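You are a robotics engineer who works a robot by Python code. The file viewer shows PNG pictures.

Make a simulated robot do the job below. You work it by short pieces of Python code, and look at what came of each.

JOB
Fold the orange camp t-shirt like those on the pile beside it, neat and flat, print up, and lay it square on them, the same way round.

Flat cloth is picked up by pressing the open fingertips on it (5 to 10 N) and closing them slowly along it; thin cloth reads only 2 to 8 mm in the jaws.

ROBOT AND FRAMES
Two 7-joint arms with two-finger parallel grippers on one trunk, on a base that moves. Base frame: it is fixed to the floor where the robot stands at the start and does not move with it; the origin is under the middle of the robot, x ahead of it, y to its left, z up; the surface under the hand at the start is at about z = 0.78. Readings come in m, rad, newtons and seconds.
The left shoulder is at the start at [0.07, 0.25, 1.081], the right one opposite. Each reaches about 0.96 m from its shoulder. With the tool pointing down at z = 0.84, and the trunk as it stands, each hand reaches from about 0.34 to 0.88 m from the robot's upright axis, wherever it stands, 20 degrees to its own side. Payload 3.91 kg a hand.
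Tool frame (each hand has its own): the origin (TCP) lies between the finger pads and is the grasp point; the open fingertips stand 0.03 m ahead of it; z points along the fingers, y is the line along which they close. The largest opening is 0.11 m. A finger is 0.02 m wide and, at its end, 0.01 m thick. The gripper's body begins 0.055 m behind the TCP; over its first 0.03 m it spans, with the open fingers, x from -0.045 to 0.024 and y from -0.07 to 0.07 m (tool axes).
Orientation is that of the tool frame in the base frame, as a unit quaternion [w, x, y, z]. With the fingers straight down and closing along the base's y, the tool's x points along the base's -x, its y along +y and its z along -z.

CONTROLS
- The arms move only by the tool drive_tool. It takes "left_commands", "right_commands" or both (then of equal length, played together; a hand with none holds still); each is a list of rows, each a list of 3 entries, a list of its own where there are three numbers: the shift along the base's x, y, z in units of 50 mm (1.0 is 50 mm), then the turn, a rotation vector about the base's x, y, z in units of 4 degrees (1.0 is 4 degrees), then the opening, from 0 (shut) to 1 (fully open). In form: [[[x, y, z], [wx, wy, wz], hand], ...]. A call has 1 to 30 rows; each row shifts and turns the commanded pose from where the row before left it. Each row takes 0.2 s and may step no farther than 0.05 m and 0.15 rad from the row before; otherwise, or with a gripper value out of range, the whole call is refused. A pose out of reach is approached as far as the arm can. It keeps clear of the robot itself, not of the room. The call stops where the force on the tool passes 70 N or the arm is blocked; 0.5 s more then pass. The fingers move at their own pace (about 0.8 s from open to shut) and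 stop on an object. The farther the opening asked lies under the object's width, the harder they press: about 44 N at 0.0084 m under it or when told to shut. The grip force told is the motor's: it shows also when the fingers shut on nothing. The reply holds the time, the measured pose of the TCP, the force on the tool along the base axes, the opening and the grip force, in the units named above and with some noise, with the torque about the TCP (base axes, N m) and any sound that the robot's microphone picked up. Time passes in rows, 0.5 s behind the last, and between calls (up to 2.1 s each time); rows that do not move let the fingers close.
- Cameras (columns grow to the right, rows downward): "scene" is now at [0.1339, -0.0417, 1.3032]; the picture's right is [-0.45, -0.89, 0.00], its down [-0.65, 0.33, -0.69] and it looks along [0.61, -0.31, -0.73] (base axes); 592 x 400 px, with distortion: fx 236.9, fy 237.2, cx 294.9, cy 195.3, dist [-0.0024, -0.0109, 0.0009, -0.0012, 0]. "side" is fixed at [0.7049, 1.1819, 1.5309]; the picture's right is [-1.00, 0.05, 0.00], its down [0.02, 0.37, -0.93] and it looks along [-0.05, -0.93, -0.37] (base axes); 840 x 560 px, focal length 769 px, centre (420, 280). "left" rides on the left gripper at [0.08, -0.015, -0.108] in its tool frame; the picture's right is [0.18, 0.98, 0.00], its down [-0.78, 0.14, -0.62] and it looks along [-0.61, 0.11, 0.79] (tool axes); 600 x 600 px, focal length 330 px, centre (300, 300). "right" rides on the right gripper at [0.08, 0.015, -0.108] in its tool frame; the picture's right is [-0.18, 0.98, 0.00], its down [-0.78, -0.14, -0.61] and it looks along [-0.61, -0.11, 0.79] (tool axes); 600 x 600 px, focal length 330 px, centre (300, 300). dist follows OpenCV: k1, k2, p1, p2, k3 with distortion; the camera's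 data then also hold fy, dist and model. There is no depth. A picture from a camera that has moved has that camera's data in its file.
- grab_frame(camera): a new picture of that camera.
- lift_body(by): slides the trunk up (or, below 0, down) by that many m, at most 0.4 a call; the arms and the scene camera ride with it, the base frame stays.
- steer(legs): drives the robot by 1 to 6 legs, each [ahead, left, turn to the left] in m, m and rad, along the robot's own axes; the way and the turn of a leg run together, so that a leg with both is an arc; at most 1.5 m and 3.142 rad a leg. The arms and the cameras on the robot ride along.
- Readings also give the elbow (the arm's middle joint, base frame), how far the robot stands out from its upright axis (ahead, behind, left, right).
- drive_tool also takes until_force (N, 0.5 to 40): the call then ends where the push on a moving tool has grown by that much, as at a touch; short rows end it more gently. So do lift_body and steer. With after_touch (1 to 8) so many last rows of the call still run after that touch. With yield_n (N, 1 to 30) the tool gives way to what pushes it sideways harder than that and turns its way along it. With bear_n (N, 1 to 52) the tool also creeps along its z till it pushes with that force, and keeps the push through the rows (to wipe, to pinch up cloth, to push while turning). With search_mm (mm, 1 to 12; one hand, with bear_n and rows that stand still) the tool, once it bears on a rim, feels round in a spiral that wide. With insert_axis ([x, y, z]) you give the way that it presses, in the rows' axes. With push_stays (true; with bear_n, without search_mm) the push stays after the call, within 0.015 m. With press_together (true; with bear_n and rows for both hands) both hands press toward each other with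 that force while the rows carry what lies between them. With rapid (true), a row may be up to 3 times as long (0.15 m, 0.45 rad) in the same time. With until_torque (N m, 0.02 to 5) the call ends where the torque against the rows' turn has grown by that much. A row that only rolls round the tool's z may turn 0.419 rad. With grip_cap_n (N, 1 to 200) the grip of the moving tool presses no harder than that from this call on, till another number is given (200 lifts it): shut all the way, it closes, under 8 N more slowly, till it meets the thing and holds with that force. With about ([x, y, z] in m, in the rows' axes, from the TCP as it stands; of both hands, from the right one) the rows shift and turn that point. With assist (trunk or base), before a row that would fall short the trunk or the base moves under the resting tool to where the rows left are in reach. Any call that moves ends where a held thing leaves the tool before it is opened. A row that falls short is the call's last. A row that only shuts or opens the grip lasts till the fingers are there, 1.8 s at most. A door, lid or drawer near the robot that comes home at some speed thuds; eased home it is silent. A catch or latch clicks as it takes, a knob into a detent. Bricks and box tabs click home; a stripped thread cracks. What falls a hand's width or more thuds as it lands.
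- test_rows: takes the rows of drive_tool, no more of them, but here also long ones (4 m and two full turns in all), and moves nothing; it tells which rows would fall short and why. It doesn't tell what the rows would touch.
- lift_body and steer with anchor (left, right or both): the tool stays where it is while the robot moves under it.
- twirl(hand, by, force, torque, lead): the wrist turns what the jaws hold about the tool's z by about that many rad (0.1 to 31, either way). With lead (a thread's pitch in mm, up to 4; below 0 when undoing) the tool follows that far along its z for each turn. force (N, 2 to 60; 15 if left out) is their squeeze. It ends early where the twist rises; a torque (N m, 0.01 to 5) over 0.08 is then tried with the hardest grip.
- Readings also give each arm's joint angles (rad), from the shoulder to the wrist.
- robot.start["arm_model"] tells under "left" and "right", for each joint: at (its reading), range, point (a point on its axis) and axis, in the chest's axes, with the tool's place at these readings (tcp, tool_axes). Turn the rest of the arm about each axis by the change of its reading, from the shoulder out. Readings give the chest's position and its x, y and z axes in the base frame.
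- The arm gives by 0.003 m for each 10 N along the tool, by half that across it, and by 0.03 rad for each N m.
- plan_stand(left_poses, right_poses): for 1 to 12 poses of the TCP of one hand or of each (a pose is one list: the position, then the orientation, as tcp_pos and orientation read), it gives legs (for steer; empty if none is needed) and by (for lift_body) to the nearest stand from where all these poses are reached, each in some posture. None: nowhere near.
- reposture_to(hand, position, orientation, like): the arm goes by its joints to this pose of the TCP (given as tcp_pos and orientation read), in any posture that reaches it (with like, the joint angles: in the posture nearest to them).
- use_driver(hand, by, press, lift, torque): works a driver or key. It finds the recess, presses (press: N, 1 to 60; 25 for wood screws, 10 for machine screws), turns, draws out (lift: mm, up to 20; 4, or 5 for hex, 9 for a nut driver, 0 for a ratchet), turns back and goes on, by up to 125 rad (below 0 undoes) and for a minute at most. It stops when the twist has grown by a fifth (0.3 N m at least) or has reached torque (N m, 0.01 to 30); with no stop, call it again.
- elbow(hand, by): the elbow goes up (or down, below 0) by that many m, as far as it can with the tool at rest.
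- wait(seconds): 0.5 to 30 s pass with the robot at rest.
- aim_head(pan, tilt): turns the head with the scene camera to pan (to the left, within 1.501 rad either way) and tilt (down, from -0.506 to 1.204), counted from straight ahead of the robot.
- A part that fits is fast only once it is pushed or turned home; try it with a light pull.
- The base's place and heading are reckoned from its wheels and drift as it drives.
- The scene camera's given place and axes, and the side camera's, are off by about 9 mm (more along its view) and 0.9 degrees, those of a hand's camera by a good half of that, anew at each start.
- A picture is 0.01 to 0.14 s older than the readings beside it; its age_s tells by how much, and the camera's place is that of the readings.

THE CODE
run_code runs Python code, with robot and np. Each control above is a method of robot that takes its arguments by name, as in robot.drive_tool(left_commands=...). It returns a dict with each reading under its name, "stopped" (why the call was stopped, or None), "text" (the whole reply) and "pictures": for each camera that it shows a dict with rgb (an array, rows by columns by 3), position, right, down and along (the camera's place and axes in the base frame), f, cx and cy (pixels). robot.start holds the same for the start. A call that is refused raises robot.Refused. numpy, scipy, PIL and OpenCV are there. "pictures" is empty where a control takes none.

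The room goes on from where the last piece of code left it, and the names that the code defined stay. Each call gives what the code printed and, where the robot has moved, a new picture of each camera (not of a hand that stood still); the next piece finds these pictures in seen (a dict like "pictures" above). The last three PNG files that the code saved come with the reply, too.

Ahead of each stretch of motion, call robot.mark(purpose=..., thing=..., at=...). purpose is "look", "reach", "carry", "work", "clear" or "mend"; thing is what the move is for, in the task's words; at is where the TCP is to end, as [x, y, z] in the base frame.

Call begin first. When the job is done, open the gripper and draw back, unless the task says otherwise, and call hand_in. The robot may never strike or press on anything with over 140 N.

Request:
begin()

```text
The code runs in /workdir/runs/start0.
time: 0.0
left_tcp_pos: [0.4193, 0.0647, 1.0374]
left_orientation: [0.002, -0.001, 1.0, 0.001]
left_force: [0.0, 0.0, 0.0]
left_moment: [0.0, 0.0, 0.0]
left_gripper_width: 0.11
left_grasp_force: 0.1
left_joint angles: [1.513, 0.424, -1.07, 2.103, 1.772, -2.009, 1.709]
left_elbow: [0.4419, 0.399, 1.0691]
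right_tcp_pos: [0.4382, -0.375, 1.0278]
right_orientation: [-0.002, 0.003, 1.0, -0.003]
right_force: [0.0, 0.0, 0.0]
right_moment: [0.0, 0.0, 0.0]
right_gripper_width: 0.11
right_grasp_force: 0.0
right_joint angles: [1.34, 1.239, -0.883, 2.129, -1.379, 2.012, -2.231]
right_elbow: [0.214, -0.623, 1.0601]
trunk travel left (down, up): [-0.516, 0.424]
robot x, y, heading: [0.0008, -0.0008, -0.001]
stands out: [0.51, 0.29, 0.48, 0.7]
chest position: [0.0036, -0.0014, 1.0808]
chest axes: [[1.0, 0.0, -0.0034], [0.0, 1.0, 0.0012], [0.0034, -0.0012, 1.0]]
head pan, tilt: [-0.468, 0.808]
at 0 s; pictures: scene, right, left, side
```

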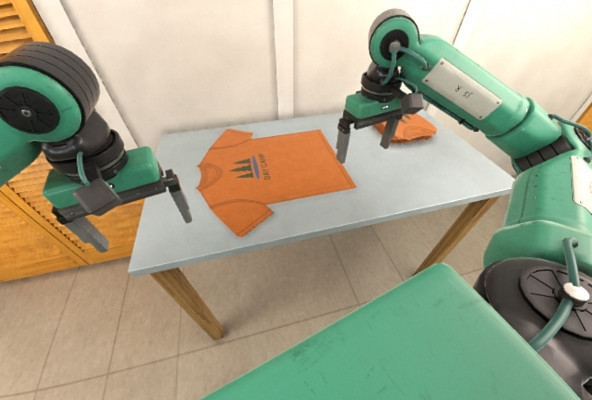

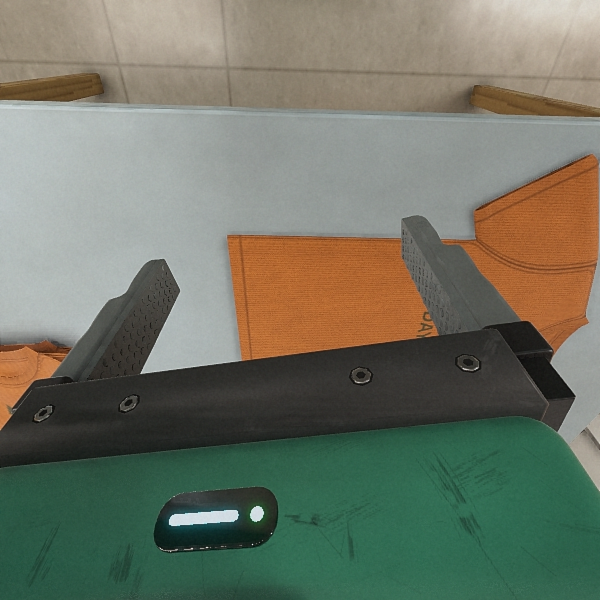

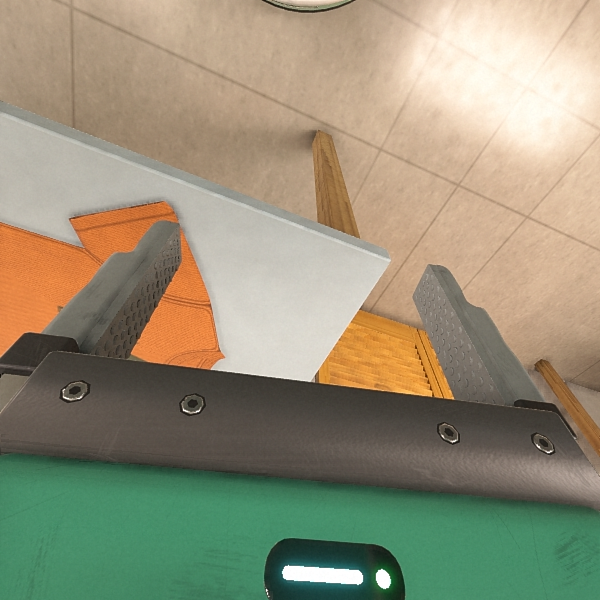

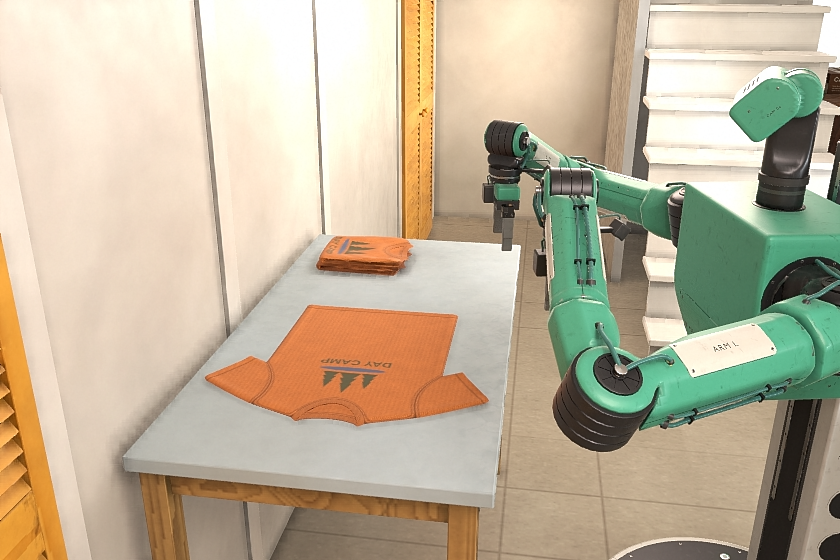

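```python
import cv2, json
from PIL import Image
S=robot.start
print(S.keys())
for k,v in S['pictures'].items():
    print(k,{a:(b if a!='rgb' else b.shape) for a,b in v.items()})
print(S['arm_model'])
P0=S['pictures']
def crop(pic,box,scale,name):
    im=Image.fromarray(pic['rgb'] if isinstance(pic,dict) else pic).crop(box)
    im=im.resize((int(im.width*scale),int(im.height*scale)),Image.BICUBIC); im.save(name)
crop(P0['side'],(290,215,450,295),7,'a.png')
crop(P0['scene'],(120,90,520,290),3,'b.png')
crop(P0['side'],(180,280,520,450),3.5,'c.png')
```

```text
dict_keys(['stopped', 'text', 'time', 'left_tcp_pos', 'left_orientation', 'left_force', 'left_moment', 'left_gripper_width', 'left_grasp_force', 'left_joint angles', 'left_elbow', 'right_tcp_pos', 'right_orientation', 'right_force', 'right_moment', 'right_gripper_width', 'right_grasp_force', 'right_joint angles', 'right_elbow', 'trunk travel left (down, up)', 'robot x, y, heading', 'stands out', 'chest position', 'chest axes', 'head pan, tilt', 'pictures', 'arm_model'])
scene {'position': array([ 0.1339, -0.0417,  1.3032]), 'right': array([-4.513e-01, -8.924e-01,  5.000e-04]), 'down': array([-0.6477,  0.3272, -0.688 ]), 'along': array([ 0.6138, -0.3108, -0.7257]), 'f': 236.9, 'cx': 294.9, 'cy': 195.3, 'fy': 237.2, 'dist': array([-0.0024, -0.0109,  0.0009, -0.0012,  0.    ]), 'model': 'radial', 'age_s': 0.077, 'rgb': (400, 592, 3)}
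right {'position': array([ 0.3592, -0.3588,  1.1363]), 'right': array([ 0.1833,  0.983 , -0.0079]), 'down': array([ 0.778 , -0.1402,  0.6125]), 'along': array([ 0.601 , -0.1185, -0.7904]), 'f': 330.4, 'cx': 300.0, 'cy': 300.0, 'age_s': 0.075, 'rgb': (600, 600, 3)}
left {'position': array([0.3386, 0.0506, 1.1451]), 'right': array([-1.803e-01,  9.836e-01,  4.000e-04]), 'down': array([0.7739, 0.1416, 0.6173]), 'along': array([ 0.6071,  0.1116, -0.7868]), 'f': 330.4, 'cx': 300.0, 'cy': 300.0, 'age_s': 0.084, 'rgb': (600, 600, 3)}
side {'position': array([0.7049, 1.1819, 1.5309]), 'right': array([-0.9987,  0.0519,  0.    ]), 'down': array([ 0.019 ,  0.3665, -0.9302]), 'along': array([-0.0482, -0.929 , -0.367 ]), 'f': 769.3, 'cx': 420.0, 'cy': 280.0, 'age_s': 0.071, 'rgb': (560, 840, 3)}
{'left': {'at': [1.5125, 0.42464, -1.06971, 2.1026, 1.77133, -2.0087, 1.7092], 'range': [[-1.15192, 2.96706], [-0.40143, 2.56563], [-2.56563, 2.56563], [0.03491, 2.51327], [-2.86234, 2.86234], [-2.00713, 2.00713], [-3.00197, 3.00197]], 'point': [[0.0663, 0.1757, 0.0004], [0.0663, 0.2513, 0.0003], [0.1755, 0.3007, -0.0058], [0.438, 0.4, -0.0107], [0.4425, 0.2928, 0.0431], [0.4103, 0.0671, 0.1495], [0.4109, 0.0671, 0.0945]], 'axis': [[0.0, -1.0, 0.0012], [0.0549, 0.0012, 0.9985], [-0.9098, -0.4119, 0.0505], [0.1495, -0.4387, -0.8861], [0.1277, 0.8972, -0.4227], [-0.9906, 0.1364, -0.0098], [-0.0099, -0.0001, 1.0]], 'slides': [False, False, False, False, False, False, False], 'tcp': [0.4122, 0.0671, -0.0405], 'tool_axes': [[-0.9999, -0.0015, -0.0099], [-0.0015, 1.0, 0.0001], [0.0099, 0.0001, -1.0]]}, 'right': {'at': [1.33989, 1.23918, -0.88226, 2.1286, -1.37968, 2.01254, -2.23071], 'range': [[-1.15192, 2.96706], [-0.40143, 2.56563], [-2.56563, 2.56563], [0.03491, 2.51327], [-2.86234, 2.86234], [-2.00713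, 2.00713], [-3.00197, 3.00197]], 'point': [[0.0663, -0.1731, 0.0008], [0.0663, -0.2487, 0.0008], [0.1044, -0.3622, -0.0078], [0.2103, -0.622, -0.019], [0.2907, -0.5508, 0.0347], [0.4309, -0.3711, 0.1413], [0.431, -0.3715, 0.0863]], 'axis': [[0.0, -1.0, 0.0012], [-0.2256, -0.0011, -0.9742], [0.3171, -0.9456, -0.0723], [-0.4111, -0.2058, 0.8881], [0.5572, 0.7142, 0.4235], [-0.7864, 0.6177, -0.007], [0.0027, -0.0078, -1.0]], 'slides': [False, False, False, False, False, False, False], 'tcp': [0.4314, -0.3725, -0.0487], 'tool_axes': [[-1.0, 0.0059, -0.0028], [0.0059, 1.0, -0.0078], [0.0027, -0.0078, -1.0]]}}
at 0 s; pictures: a.png, b.png, c.png
```

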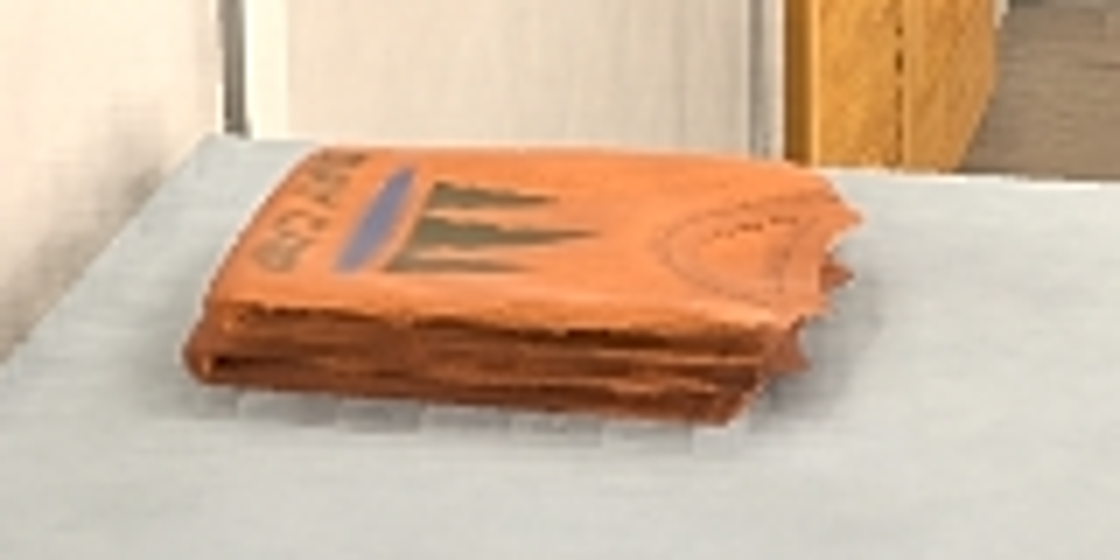

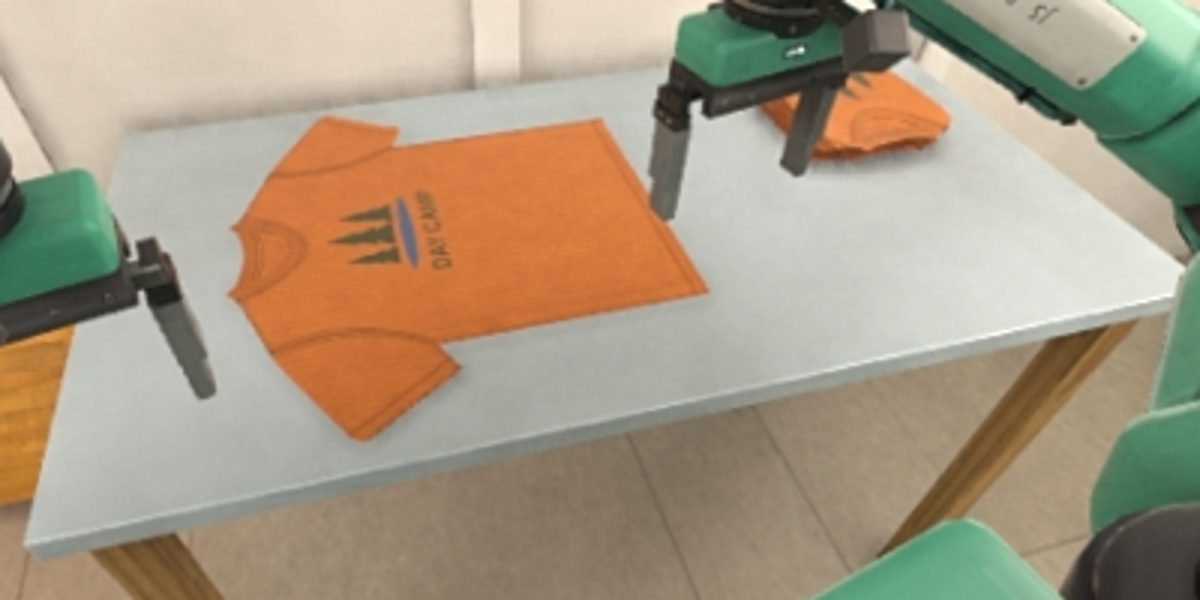

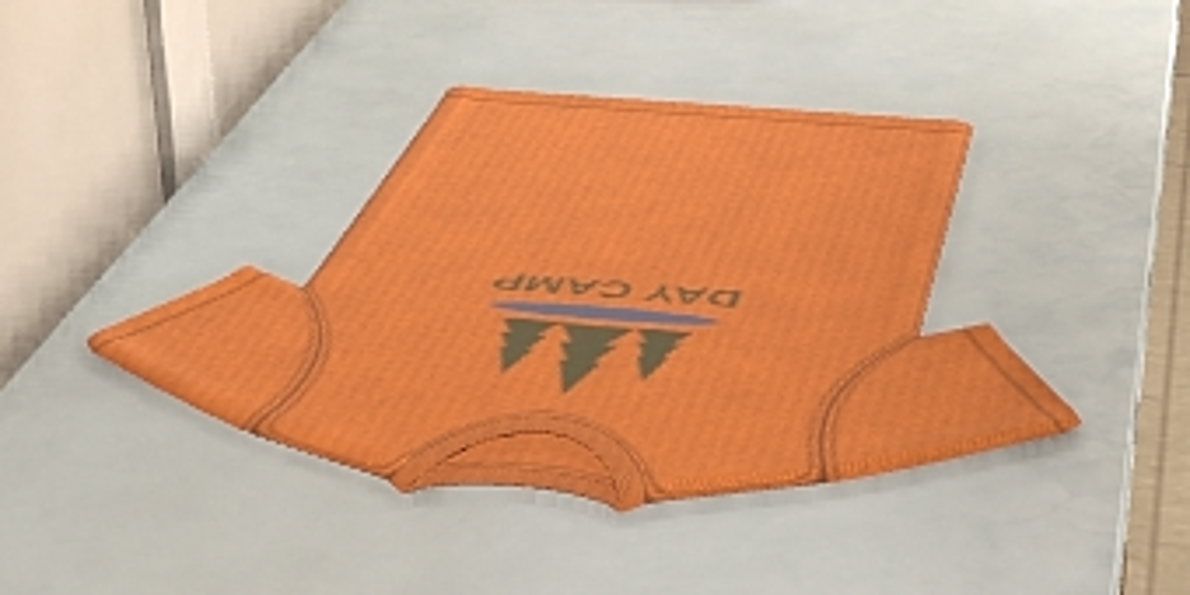

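```python
def proj(pic,P):
    P=np.asarray(P,float); d=P-pic['position']
    x=d@pic['right']; y=d@pic['down']; z=d@pic['along']
    x=x/z;y=y/z
    if 'dist' in pic:
        k1,k2,p1,p2,k3=pic['dist']; r2=x*x+y*y; k=1+k1*r2+k2*r2**2+k3*r2**3
        x,y=x*k+2*p1*x*y+p2*(r2+2*x*x), y*k+p1*(r2+2*y*y)+2*p2*x*y
    return np.stack([pic['f']*x+pic['cx'],pic.get('fy',pic['f'])*y+pic['cy']],-1), z
def ray(pic,uv):
    u,v=uv
    if 'dist' in pic:
        K=np.array([[pic['f'],0,pic['cx']],[0,pic['fy'],pic['cy']],[0,0,1]])
        x,y=cv2.undistortPoints(np.array([[[u,v]]],float),K,pic['dist'])[0,0]
    else:
        x=(u-pic['cx'])/pic['f'];y=(v-pic['cy'])/pic['f']
    d=x*pic['right']+y*pic['down']+pic['along']
    return d/np.linalg.norm(d)
def hit(pic,uv,z=0.78):
    d=ray(pic,uv); return pic['position']+d*(z-pic['position'][2])/d[2]
def tri(obs):
    A=np.zeros((3,3));b=np.zeros(3)
    for pic,uv in obs:
        d=ray(pic,uv);M=np.eye(3)-np.outer(d,d);A+=M;b+=M@pic['position']
    p=np.linalg.solve(A,b)
    return p,[np.linalg.norm(np.cross(p-pic['position'],ray(pic,uv))) for pic,uv in obs]
from PIL import ImageDraw
def top(pic,z=0.78,xr=(0.35,1.15),yr=(-1.15,0.25),res=0.001,grid=0.1,name=None,marks=()):
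    # up = +x, left = +y
    xs=np.arange(xr[1],xr[0],-res);ys=np.arange(yr[1],yr[0],-res)
    X,Y=np.meshgrid(xs,ys,indexing='ij')
    uv,dz=proj(pic,np.stack([X,Y,np.full_like(X,z)],-1))
    uv[dz<0.02]=-10
    out=cv2.remap(pic['rgb'],uv[...,0].astype(np.float32),uv[...,1].astype(np.float32),cv2.INTER_CUBIC)
    im=Image.fromarray(out);dr=ImageDraw.Draw(im,'RGBA')
    if grid:
        for x in np.arange(np.ceil(xr[0]/grid)*grid,xr[1],grid):
            r=(xr[1]-x)/res; dr.line([(0,r),(im.width,r)],fill=(0,0,255,70)); dr.text((2,r),'%.2f'%x,fill=(0,0,255,255))
        for y in np.arange(np.ceil(yr[0]/grid)*grid,yr[1],grid):
            c=(yr[1]-y)/res; dr.line([(c,0),(c,im.height)],fill=(0,0,255,70)); dr.text((c+2,2),'%.2f'%y,fill=(0,0,255,255))
    for m in marks:
        r=(xr[1]-m[0])/res;c=(yr[1]-m[1])/res; dr.ellipse([c-3,r-3,c+3,r+3],outline=(0,255,0,255))
    if name: im.save(name)
    return im
top(P0['scene'],name='a.png');top(P0['side'],name='b.png');top(P0['right'],name='c.png')
```

```text
at 0 s; pictures: a.png, b.png, c.png
```

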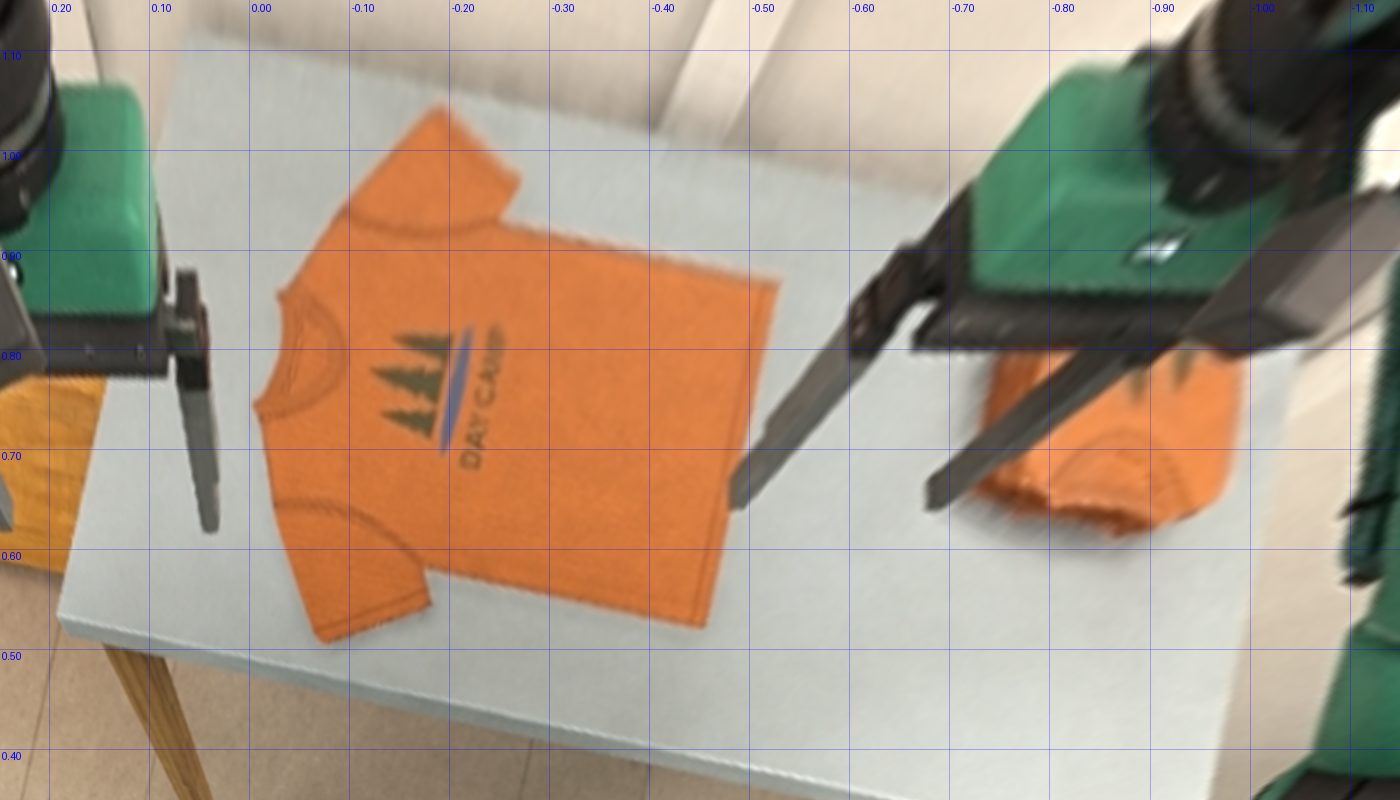

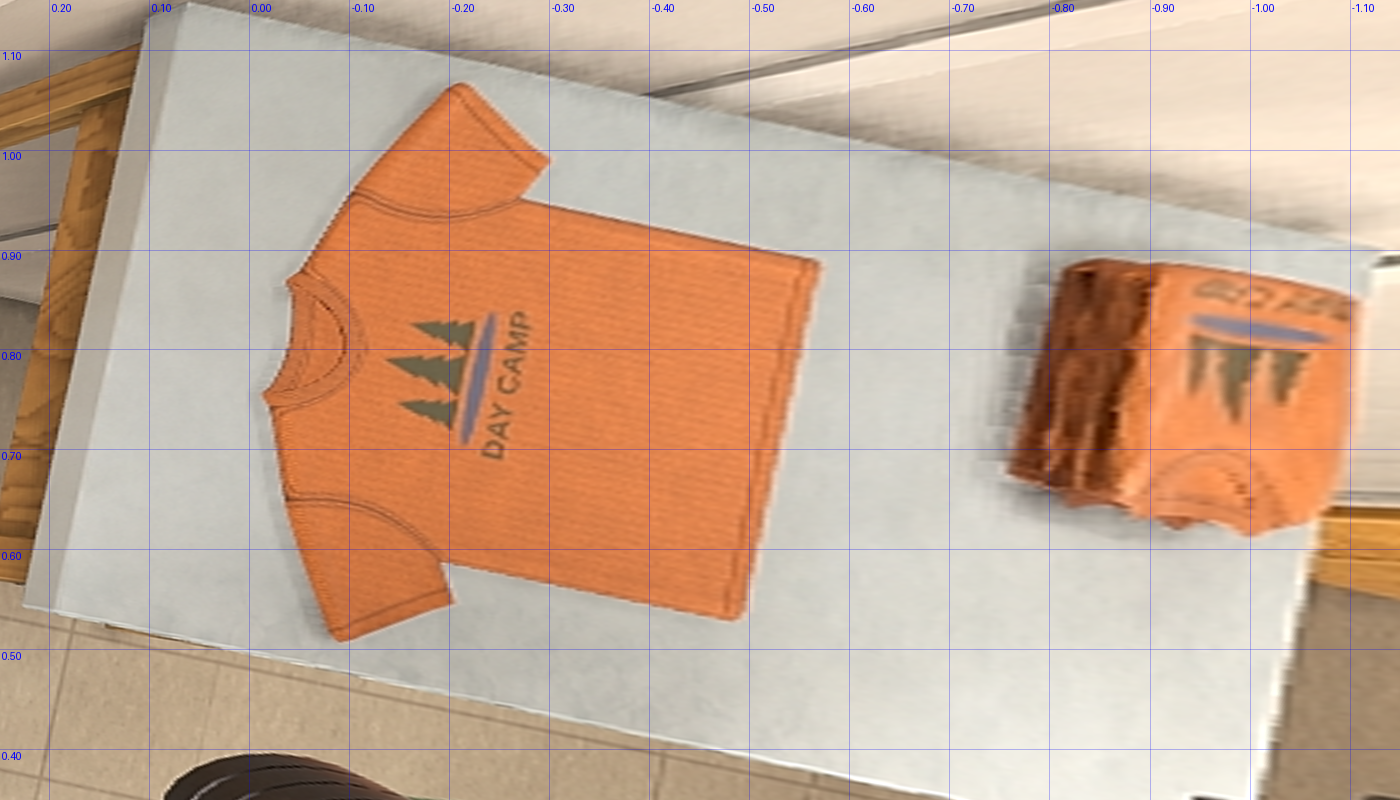

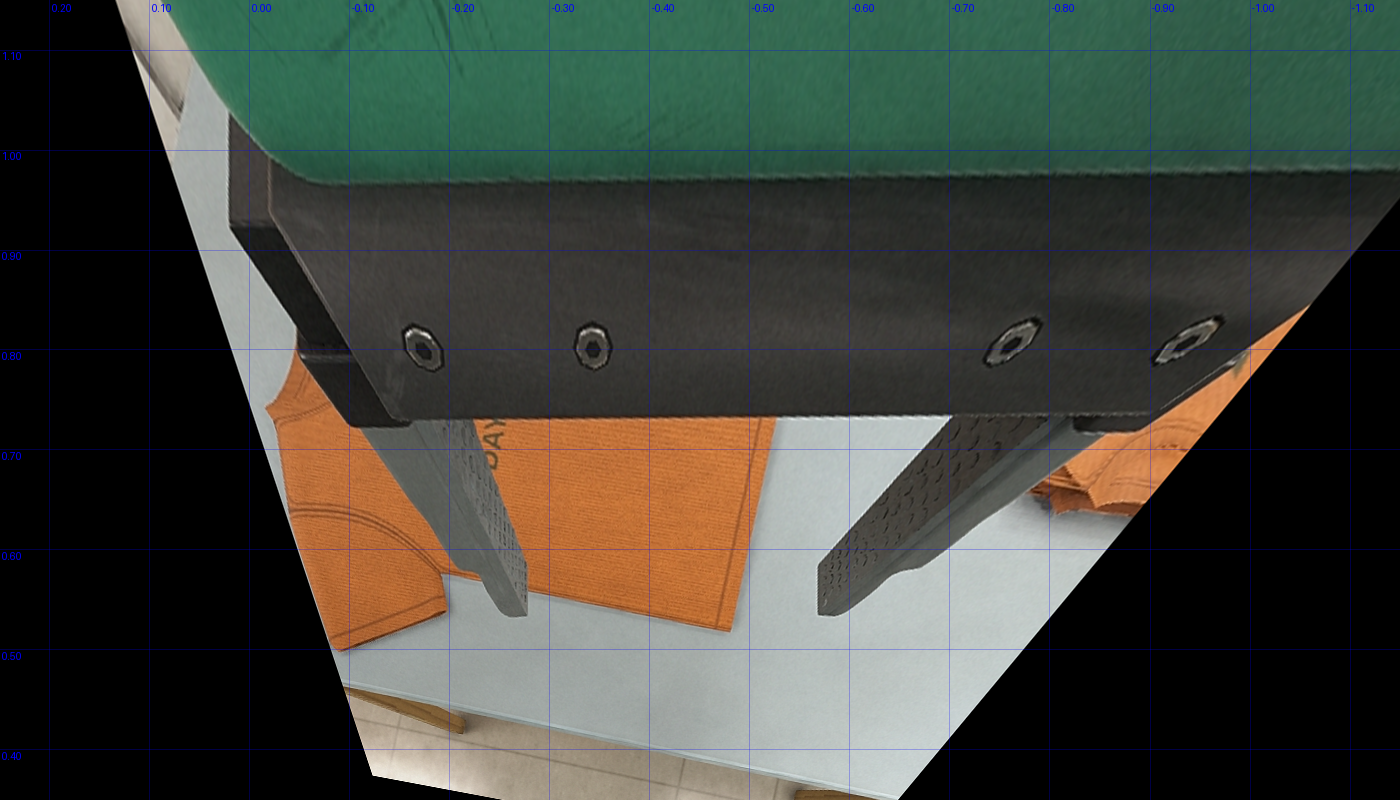

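```python
def avg(cam,n=6):
    ps=[robot.grab_frame(camera=cam)['pictures'][cam] for i in range(n)]
    p=dict(ps[-1]); p['rgb']=np.mean([q['rgb'].astype(float) for q in ps],0).round().astype(np.uint8); return p
A0={c:avg(c) for c in ['scene','side','left','right']}
crop(A0['right'],(440,130,600,380),5,'a.png')
crop(A0['right'],(0,320,100,430),9,'b.png')
crop(A0['left'],(40,180,260,400),5,'c.png')
print(robot.wait.__doc__ if hasattr(robot.wait,'__doc__') else '')
```

```text
None
at 0 s; pictures: a.png, b.png, c.png
```

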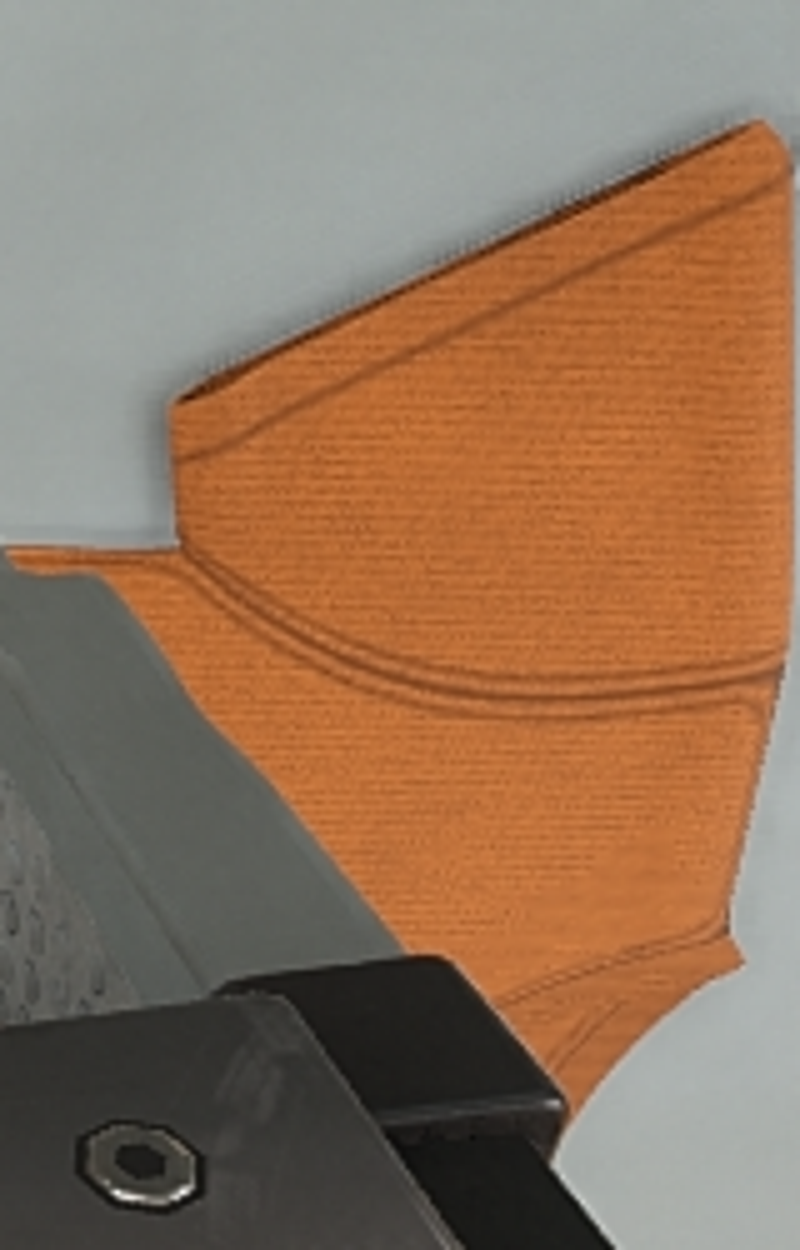

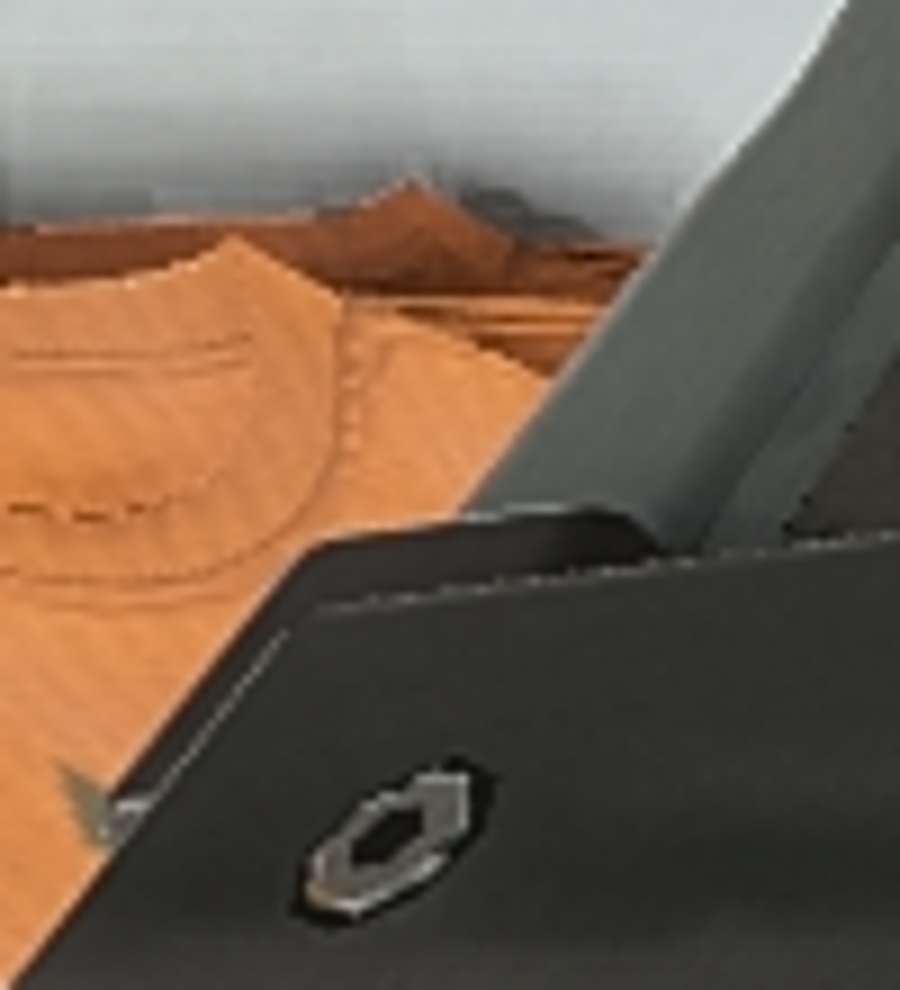

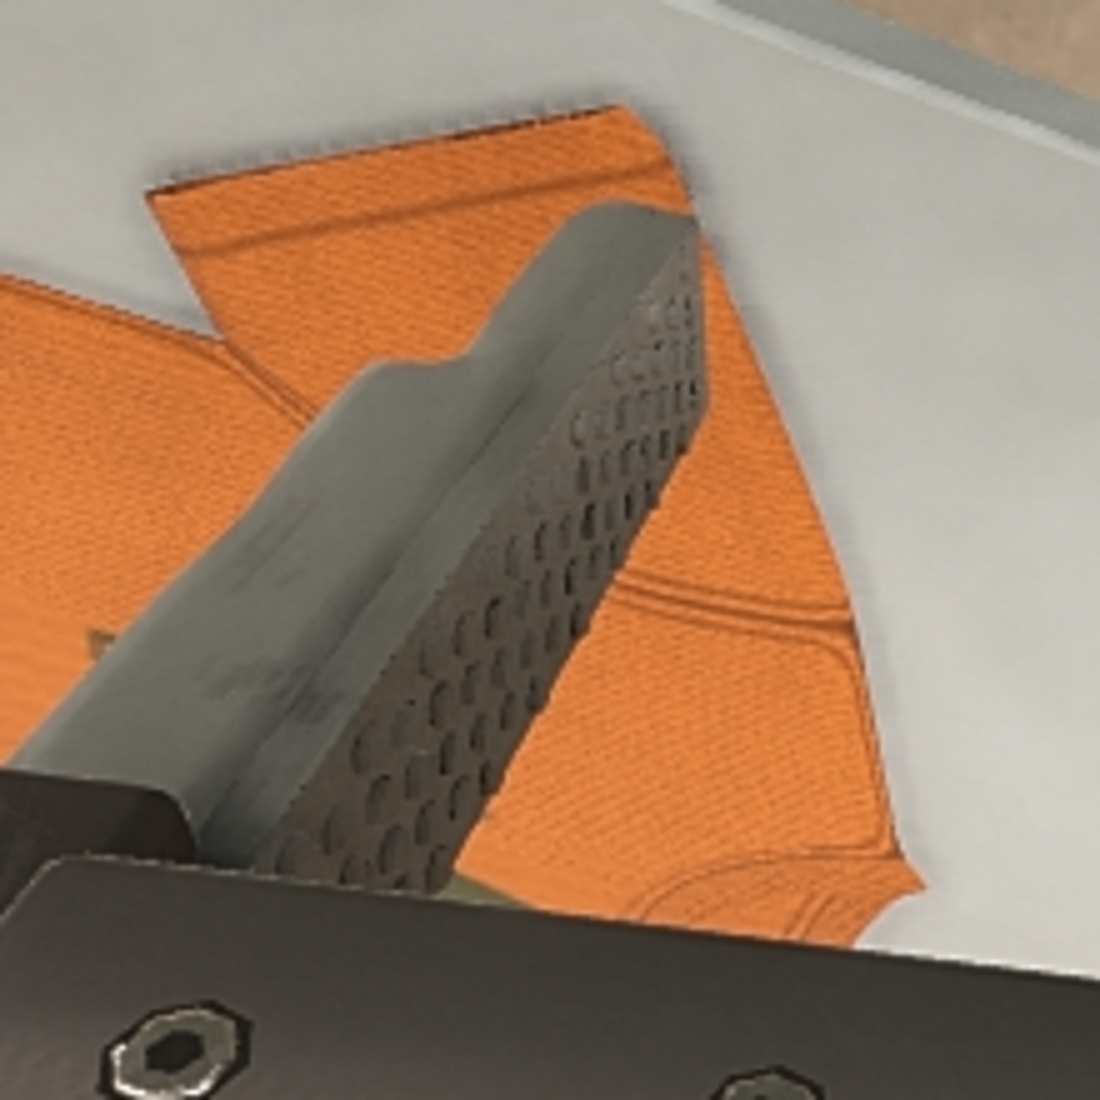

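```python
def zoom(pic,box,scale,name=None,step=10,marks=()):
    im=Image.fromarray(pic['rgb']).crop(box)
    im=im.resize((int(im.width*scale),int(im.height*scale)),Image.BICUBIC)
    dr=ImageDraw.Draw(im,'RGBA')
    for u in range(int(np.ceil(box[0]/step)*step),box[2],step):
        c=(u+0.5-box[0])*scale; dr.line([(c,0),(c,im.height)],fill=(0,0,255,45)); dr.text((c+2,2),str(u),fill=(0,0,255,255))
    for v in range(int(np.ceil(box[1]/step)*step),box[3],step):
        r=(v+0.5-box[1])*scale; dr.line([(0,r),(im.width,r)],fill=(0,0,255,45)); dr.text((2,r+2),str(v),fill=(0,0,255,255))
    for m in marks:
        c=(m[0]+0.5-box[0])*scale; r=(m[1]+0.5-box[1])*scale; dr.ellipse([c-4,r-4,c+4,r+4],outline=(0,255,0,255))
    if name: im.save(name)
    return im
def omask(rgb):
    f=rgb.astype(float); return (f[...,0]-f[...,2])/(f.sum(-1)+1)
def outline(pic,seed,thr=0.17,eps=1.2):
    m=cv2.resize(omask(pic['rgb']).astype(np.float32),None,fx=4,fy=4,interpolation=cv2.INTER_CUBIC)>thr
    n,l=cv2.connectedComponents(m.astype(np.uint8)); m=(l==l[seed[1]*4,seed[0]*4]).astype(np.uint8)
    c=max(cv2.findContours(m,cv2.RETR_EXTERNAL,cv2.CHAIN_APPROX_NONE)[0],key=len)
    a=cv2.approxPolyDP(c,eps*4,True)[:,0]
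    return (a+0.5)/4-0.5,(c[:,0]+0.5)/4-0.5
for c,s in [('scene',(300,170)),('side',(380,340)),('right',(300,280)),('right',(540,220)),('left',(120,225))]:
    a,_=outline(A0[c],s); print(c,np.round(a,1).tolist())
zoom(A0['scene'],(110,90,530,290),3.4,'a.png',20)
zoom(A0['side'],(110,220,540,520),3,'b.png',20)
```

```text
scene [[197.4, 165.1], [201.1, 175.9], [196.1, 188.1], [213.4, 212.6], [235.6, 234.6], [240.1, 236.6], [271.9, 213.6], [272.4, 211.4], [266.9, 205.6], [267.9, 203.9], [355.1, 186.6], [319.6, 129.6], [251.6, 138.4], [251.1, 132.1], [228.1, 128.6], [212.1, 144.4]]
side [[204.6, 376.9], [206.9, 380.6], [239.9, 398.4], [288.4, 415.6], [295.1, 420.4], [310.6, 417.9], [331.1, 418.4], [347.4, 421.4], [356.6, 425.6], [369.4, 422.4], [429.4, 415.4], [480.6, 404.1], [488.1, 400.1], [462.1, 372.4], [442.4, 374.9], [457.1, 317.6], [456.1, 315.1], [451.6, 313.9], [309.1, 304.6], [266.4, 361.4], [249.4, 355.9]]
right [[227.4, 235.1], [242.4, 361.6], [421.1, 338.1], [416.9, 337.1], [424.9, 335.9], [424.1, 337.1], [426.1, 337.9], [438.1, 336.1], [436.1, 327.4], [429.9, 318.4], [426.9, 308.6], [400.9, 256.4], [399.9, 238.1]]
right [[591.9, 153.9], [571.9, 161.6], [476.1, 208.4], [473.4, 211.6], [474.9, 239.1], [442.1, 238.9], [441.4, 240.1], [444.4, 243.9], [458.1, 244.1], [462.1, 247.4], [478.1, 270.1], [498.1, 291.4], [521.4, 319.9], [520.9, 321.4], [531.1, 322.4], [534.6, 328.9], [536.9, 329.1], [544.6, 338.1], [542.1, 336.9], [544.4, 340.1], [545.1, 338.6], [547.9, 344.4], [551.6, 346.4], [552.6, 350.6], [550.6, 356.1], [569.4, 334.9], [587.6, 322.1], [585.1, 317.1], [585.1, 308.9], [596.1, 262.9], [597.9, 246.4], [597.6, 162.4]]
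left [[169.9, 205.6], [161.6, 200.6], [69.9, 217.6], [69.1, 220.4], [83.4, 247.1], [-0.4, 221.6], [-0.4, 356.1], [1.9, 356.6], [8.1, 348.1], [25.1, 333.9], [40.1, 334.1], [60.1, 309.1], [87.4, 283.9], [111.1, 254.1], [115.1, 251.9], [131.4, 250.9], [150.1, 226.6], [157.1, 221.1], [165.1, 220.1], [177.1, 222.6], [176.6, 216.6]]
at 0 s; pictures: a.png, b.png
```

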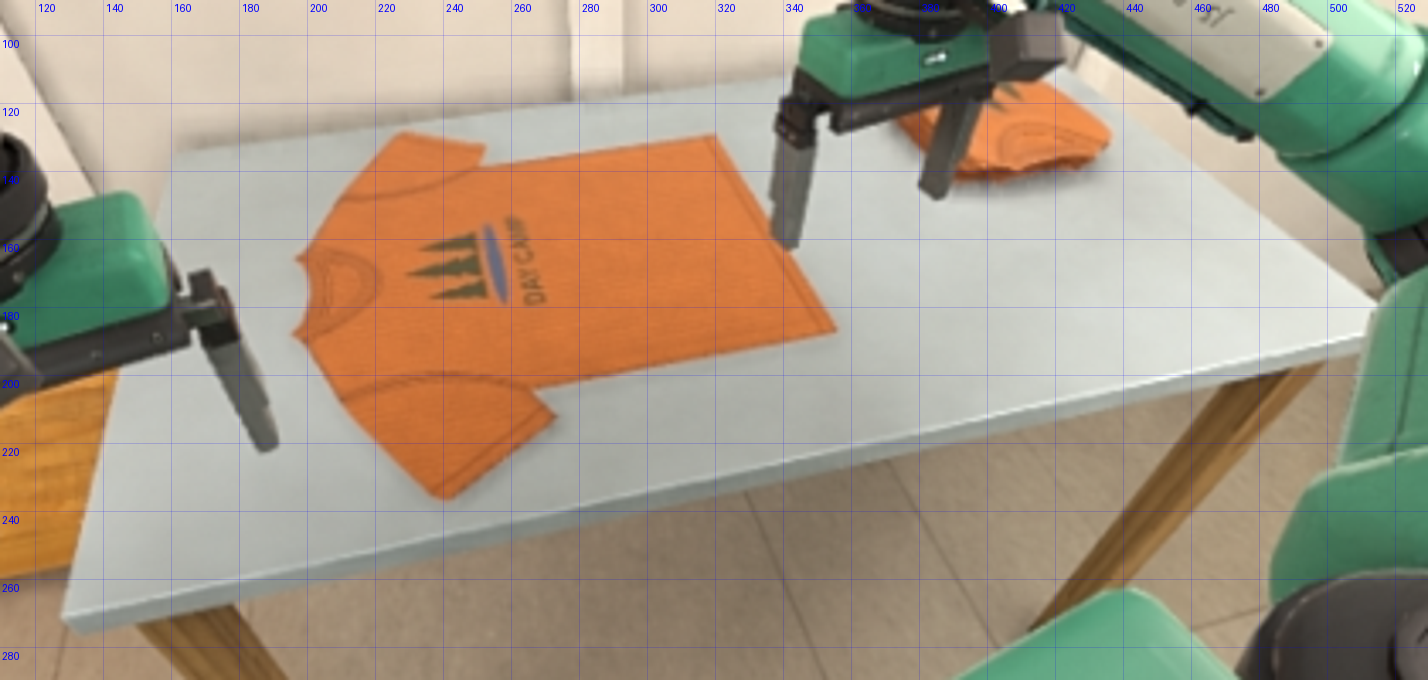

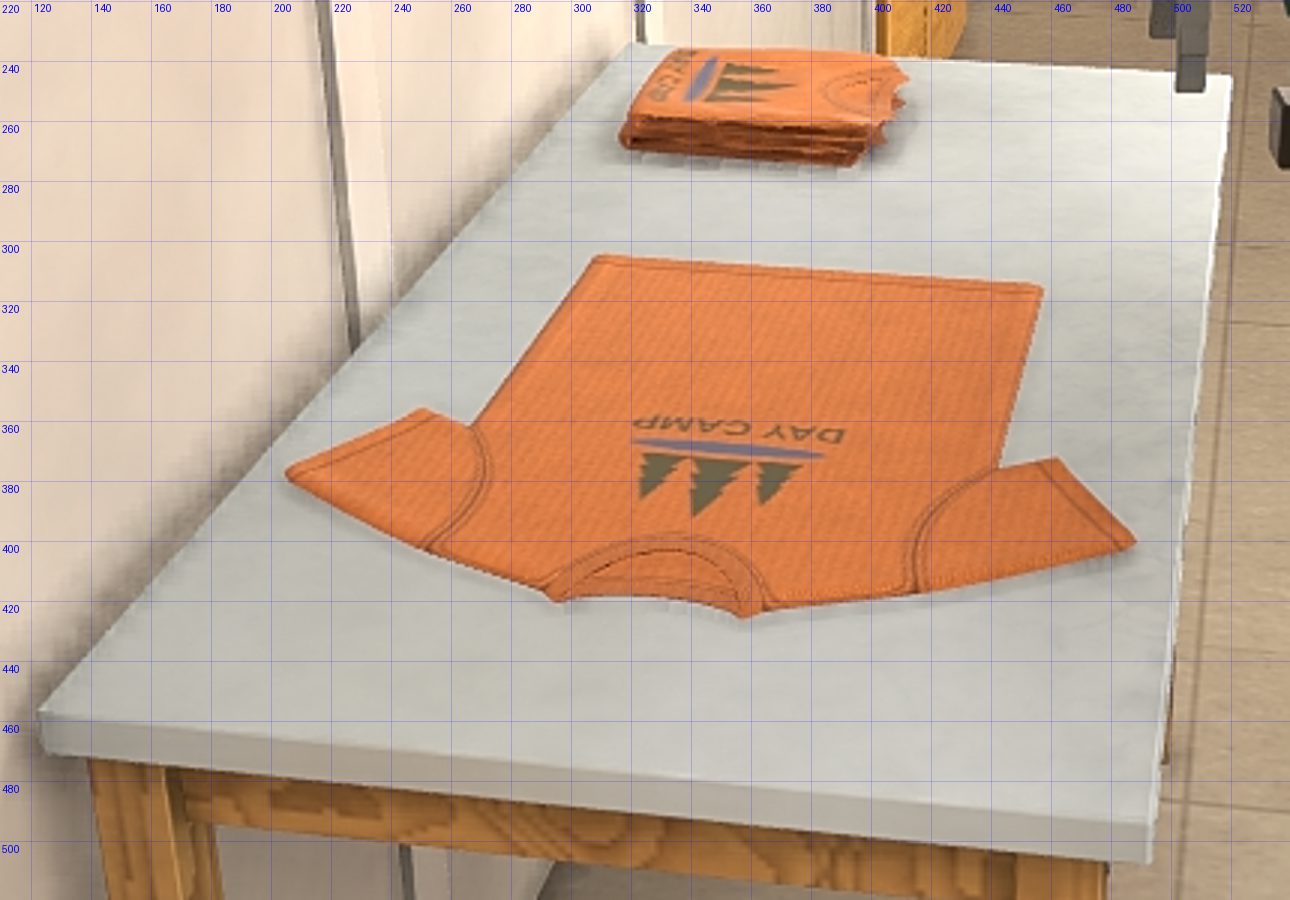

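```python
from scipy.spatial.transform import Rotation as Rot
from scipy.optimize import least_squares
def q2R(q): return Rot.from_quat([q[1],q[2],q[3],q[0]])
def R2q(R):
    x,y,z,w=R.as_quat(); return [w,x,y,z]
def tip(r,h,s): return np.array(r[h+'_tcp_pos'])+q2R(r[h+'_orientation']).apply([0,s*(r[h+'_gripper_width']/2+0.005),0.03])
zoom(A0['side'],(480,200,530,260),14,'a.png',5,marks=[proj(A0['side'],tip(S,'right',s))[0]-0.5 for s in(1,-1)])
zoom(A0['scene'],(320,120,400,180),12,'b.png',5,marks=[proj(A0['scene'],tip(S,'right',s))[0]-0.5 for s in(1,-1)])
zoom(A0['scene'],(60,180,210,280),8,'c.png',10,marks=[proj(A0['scene'],tip(S,'left',s))[0]-0.5 for s in(1,-1)])
```

```text
at 0 s; pictures: a.png, b.png, c.png
```

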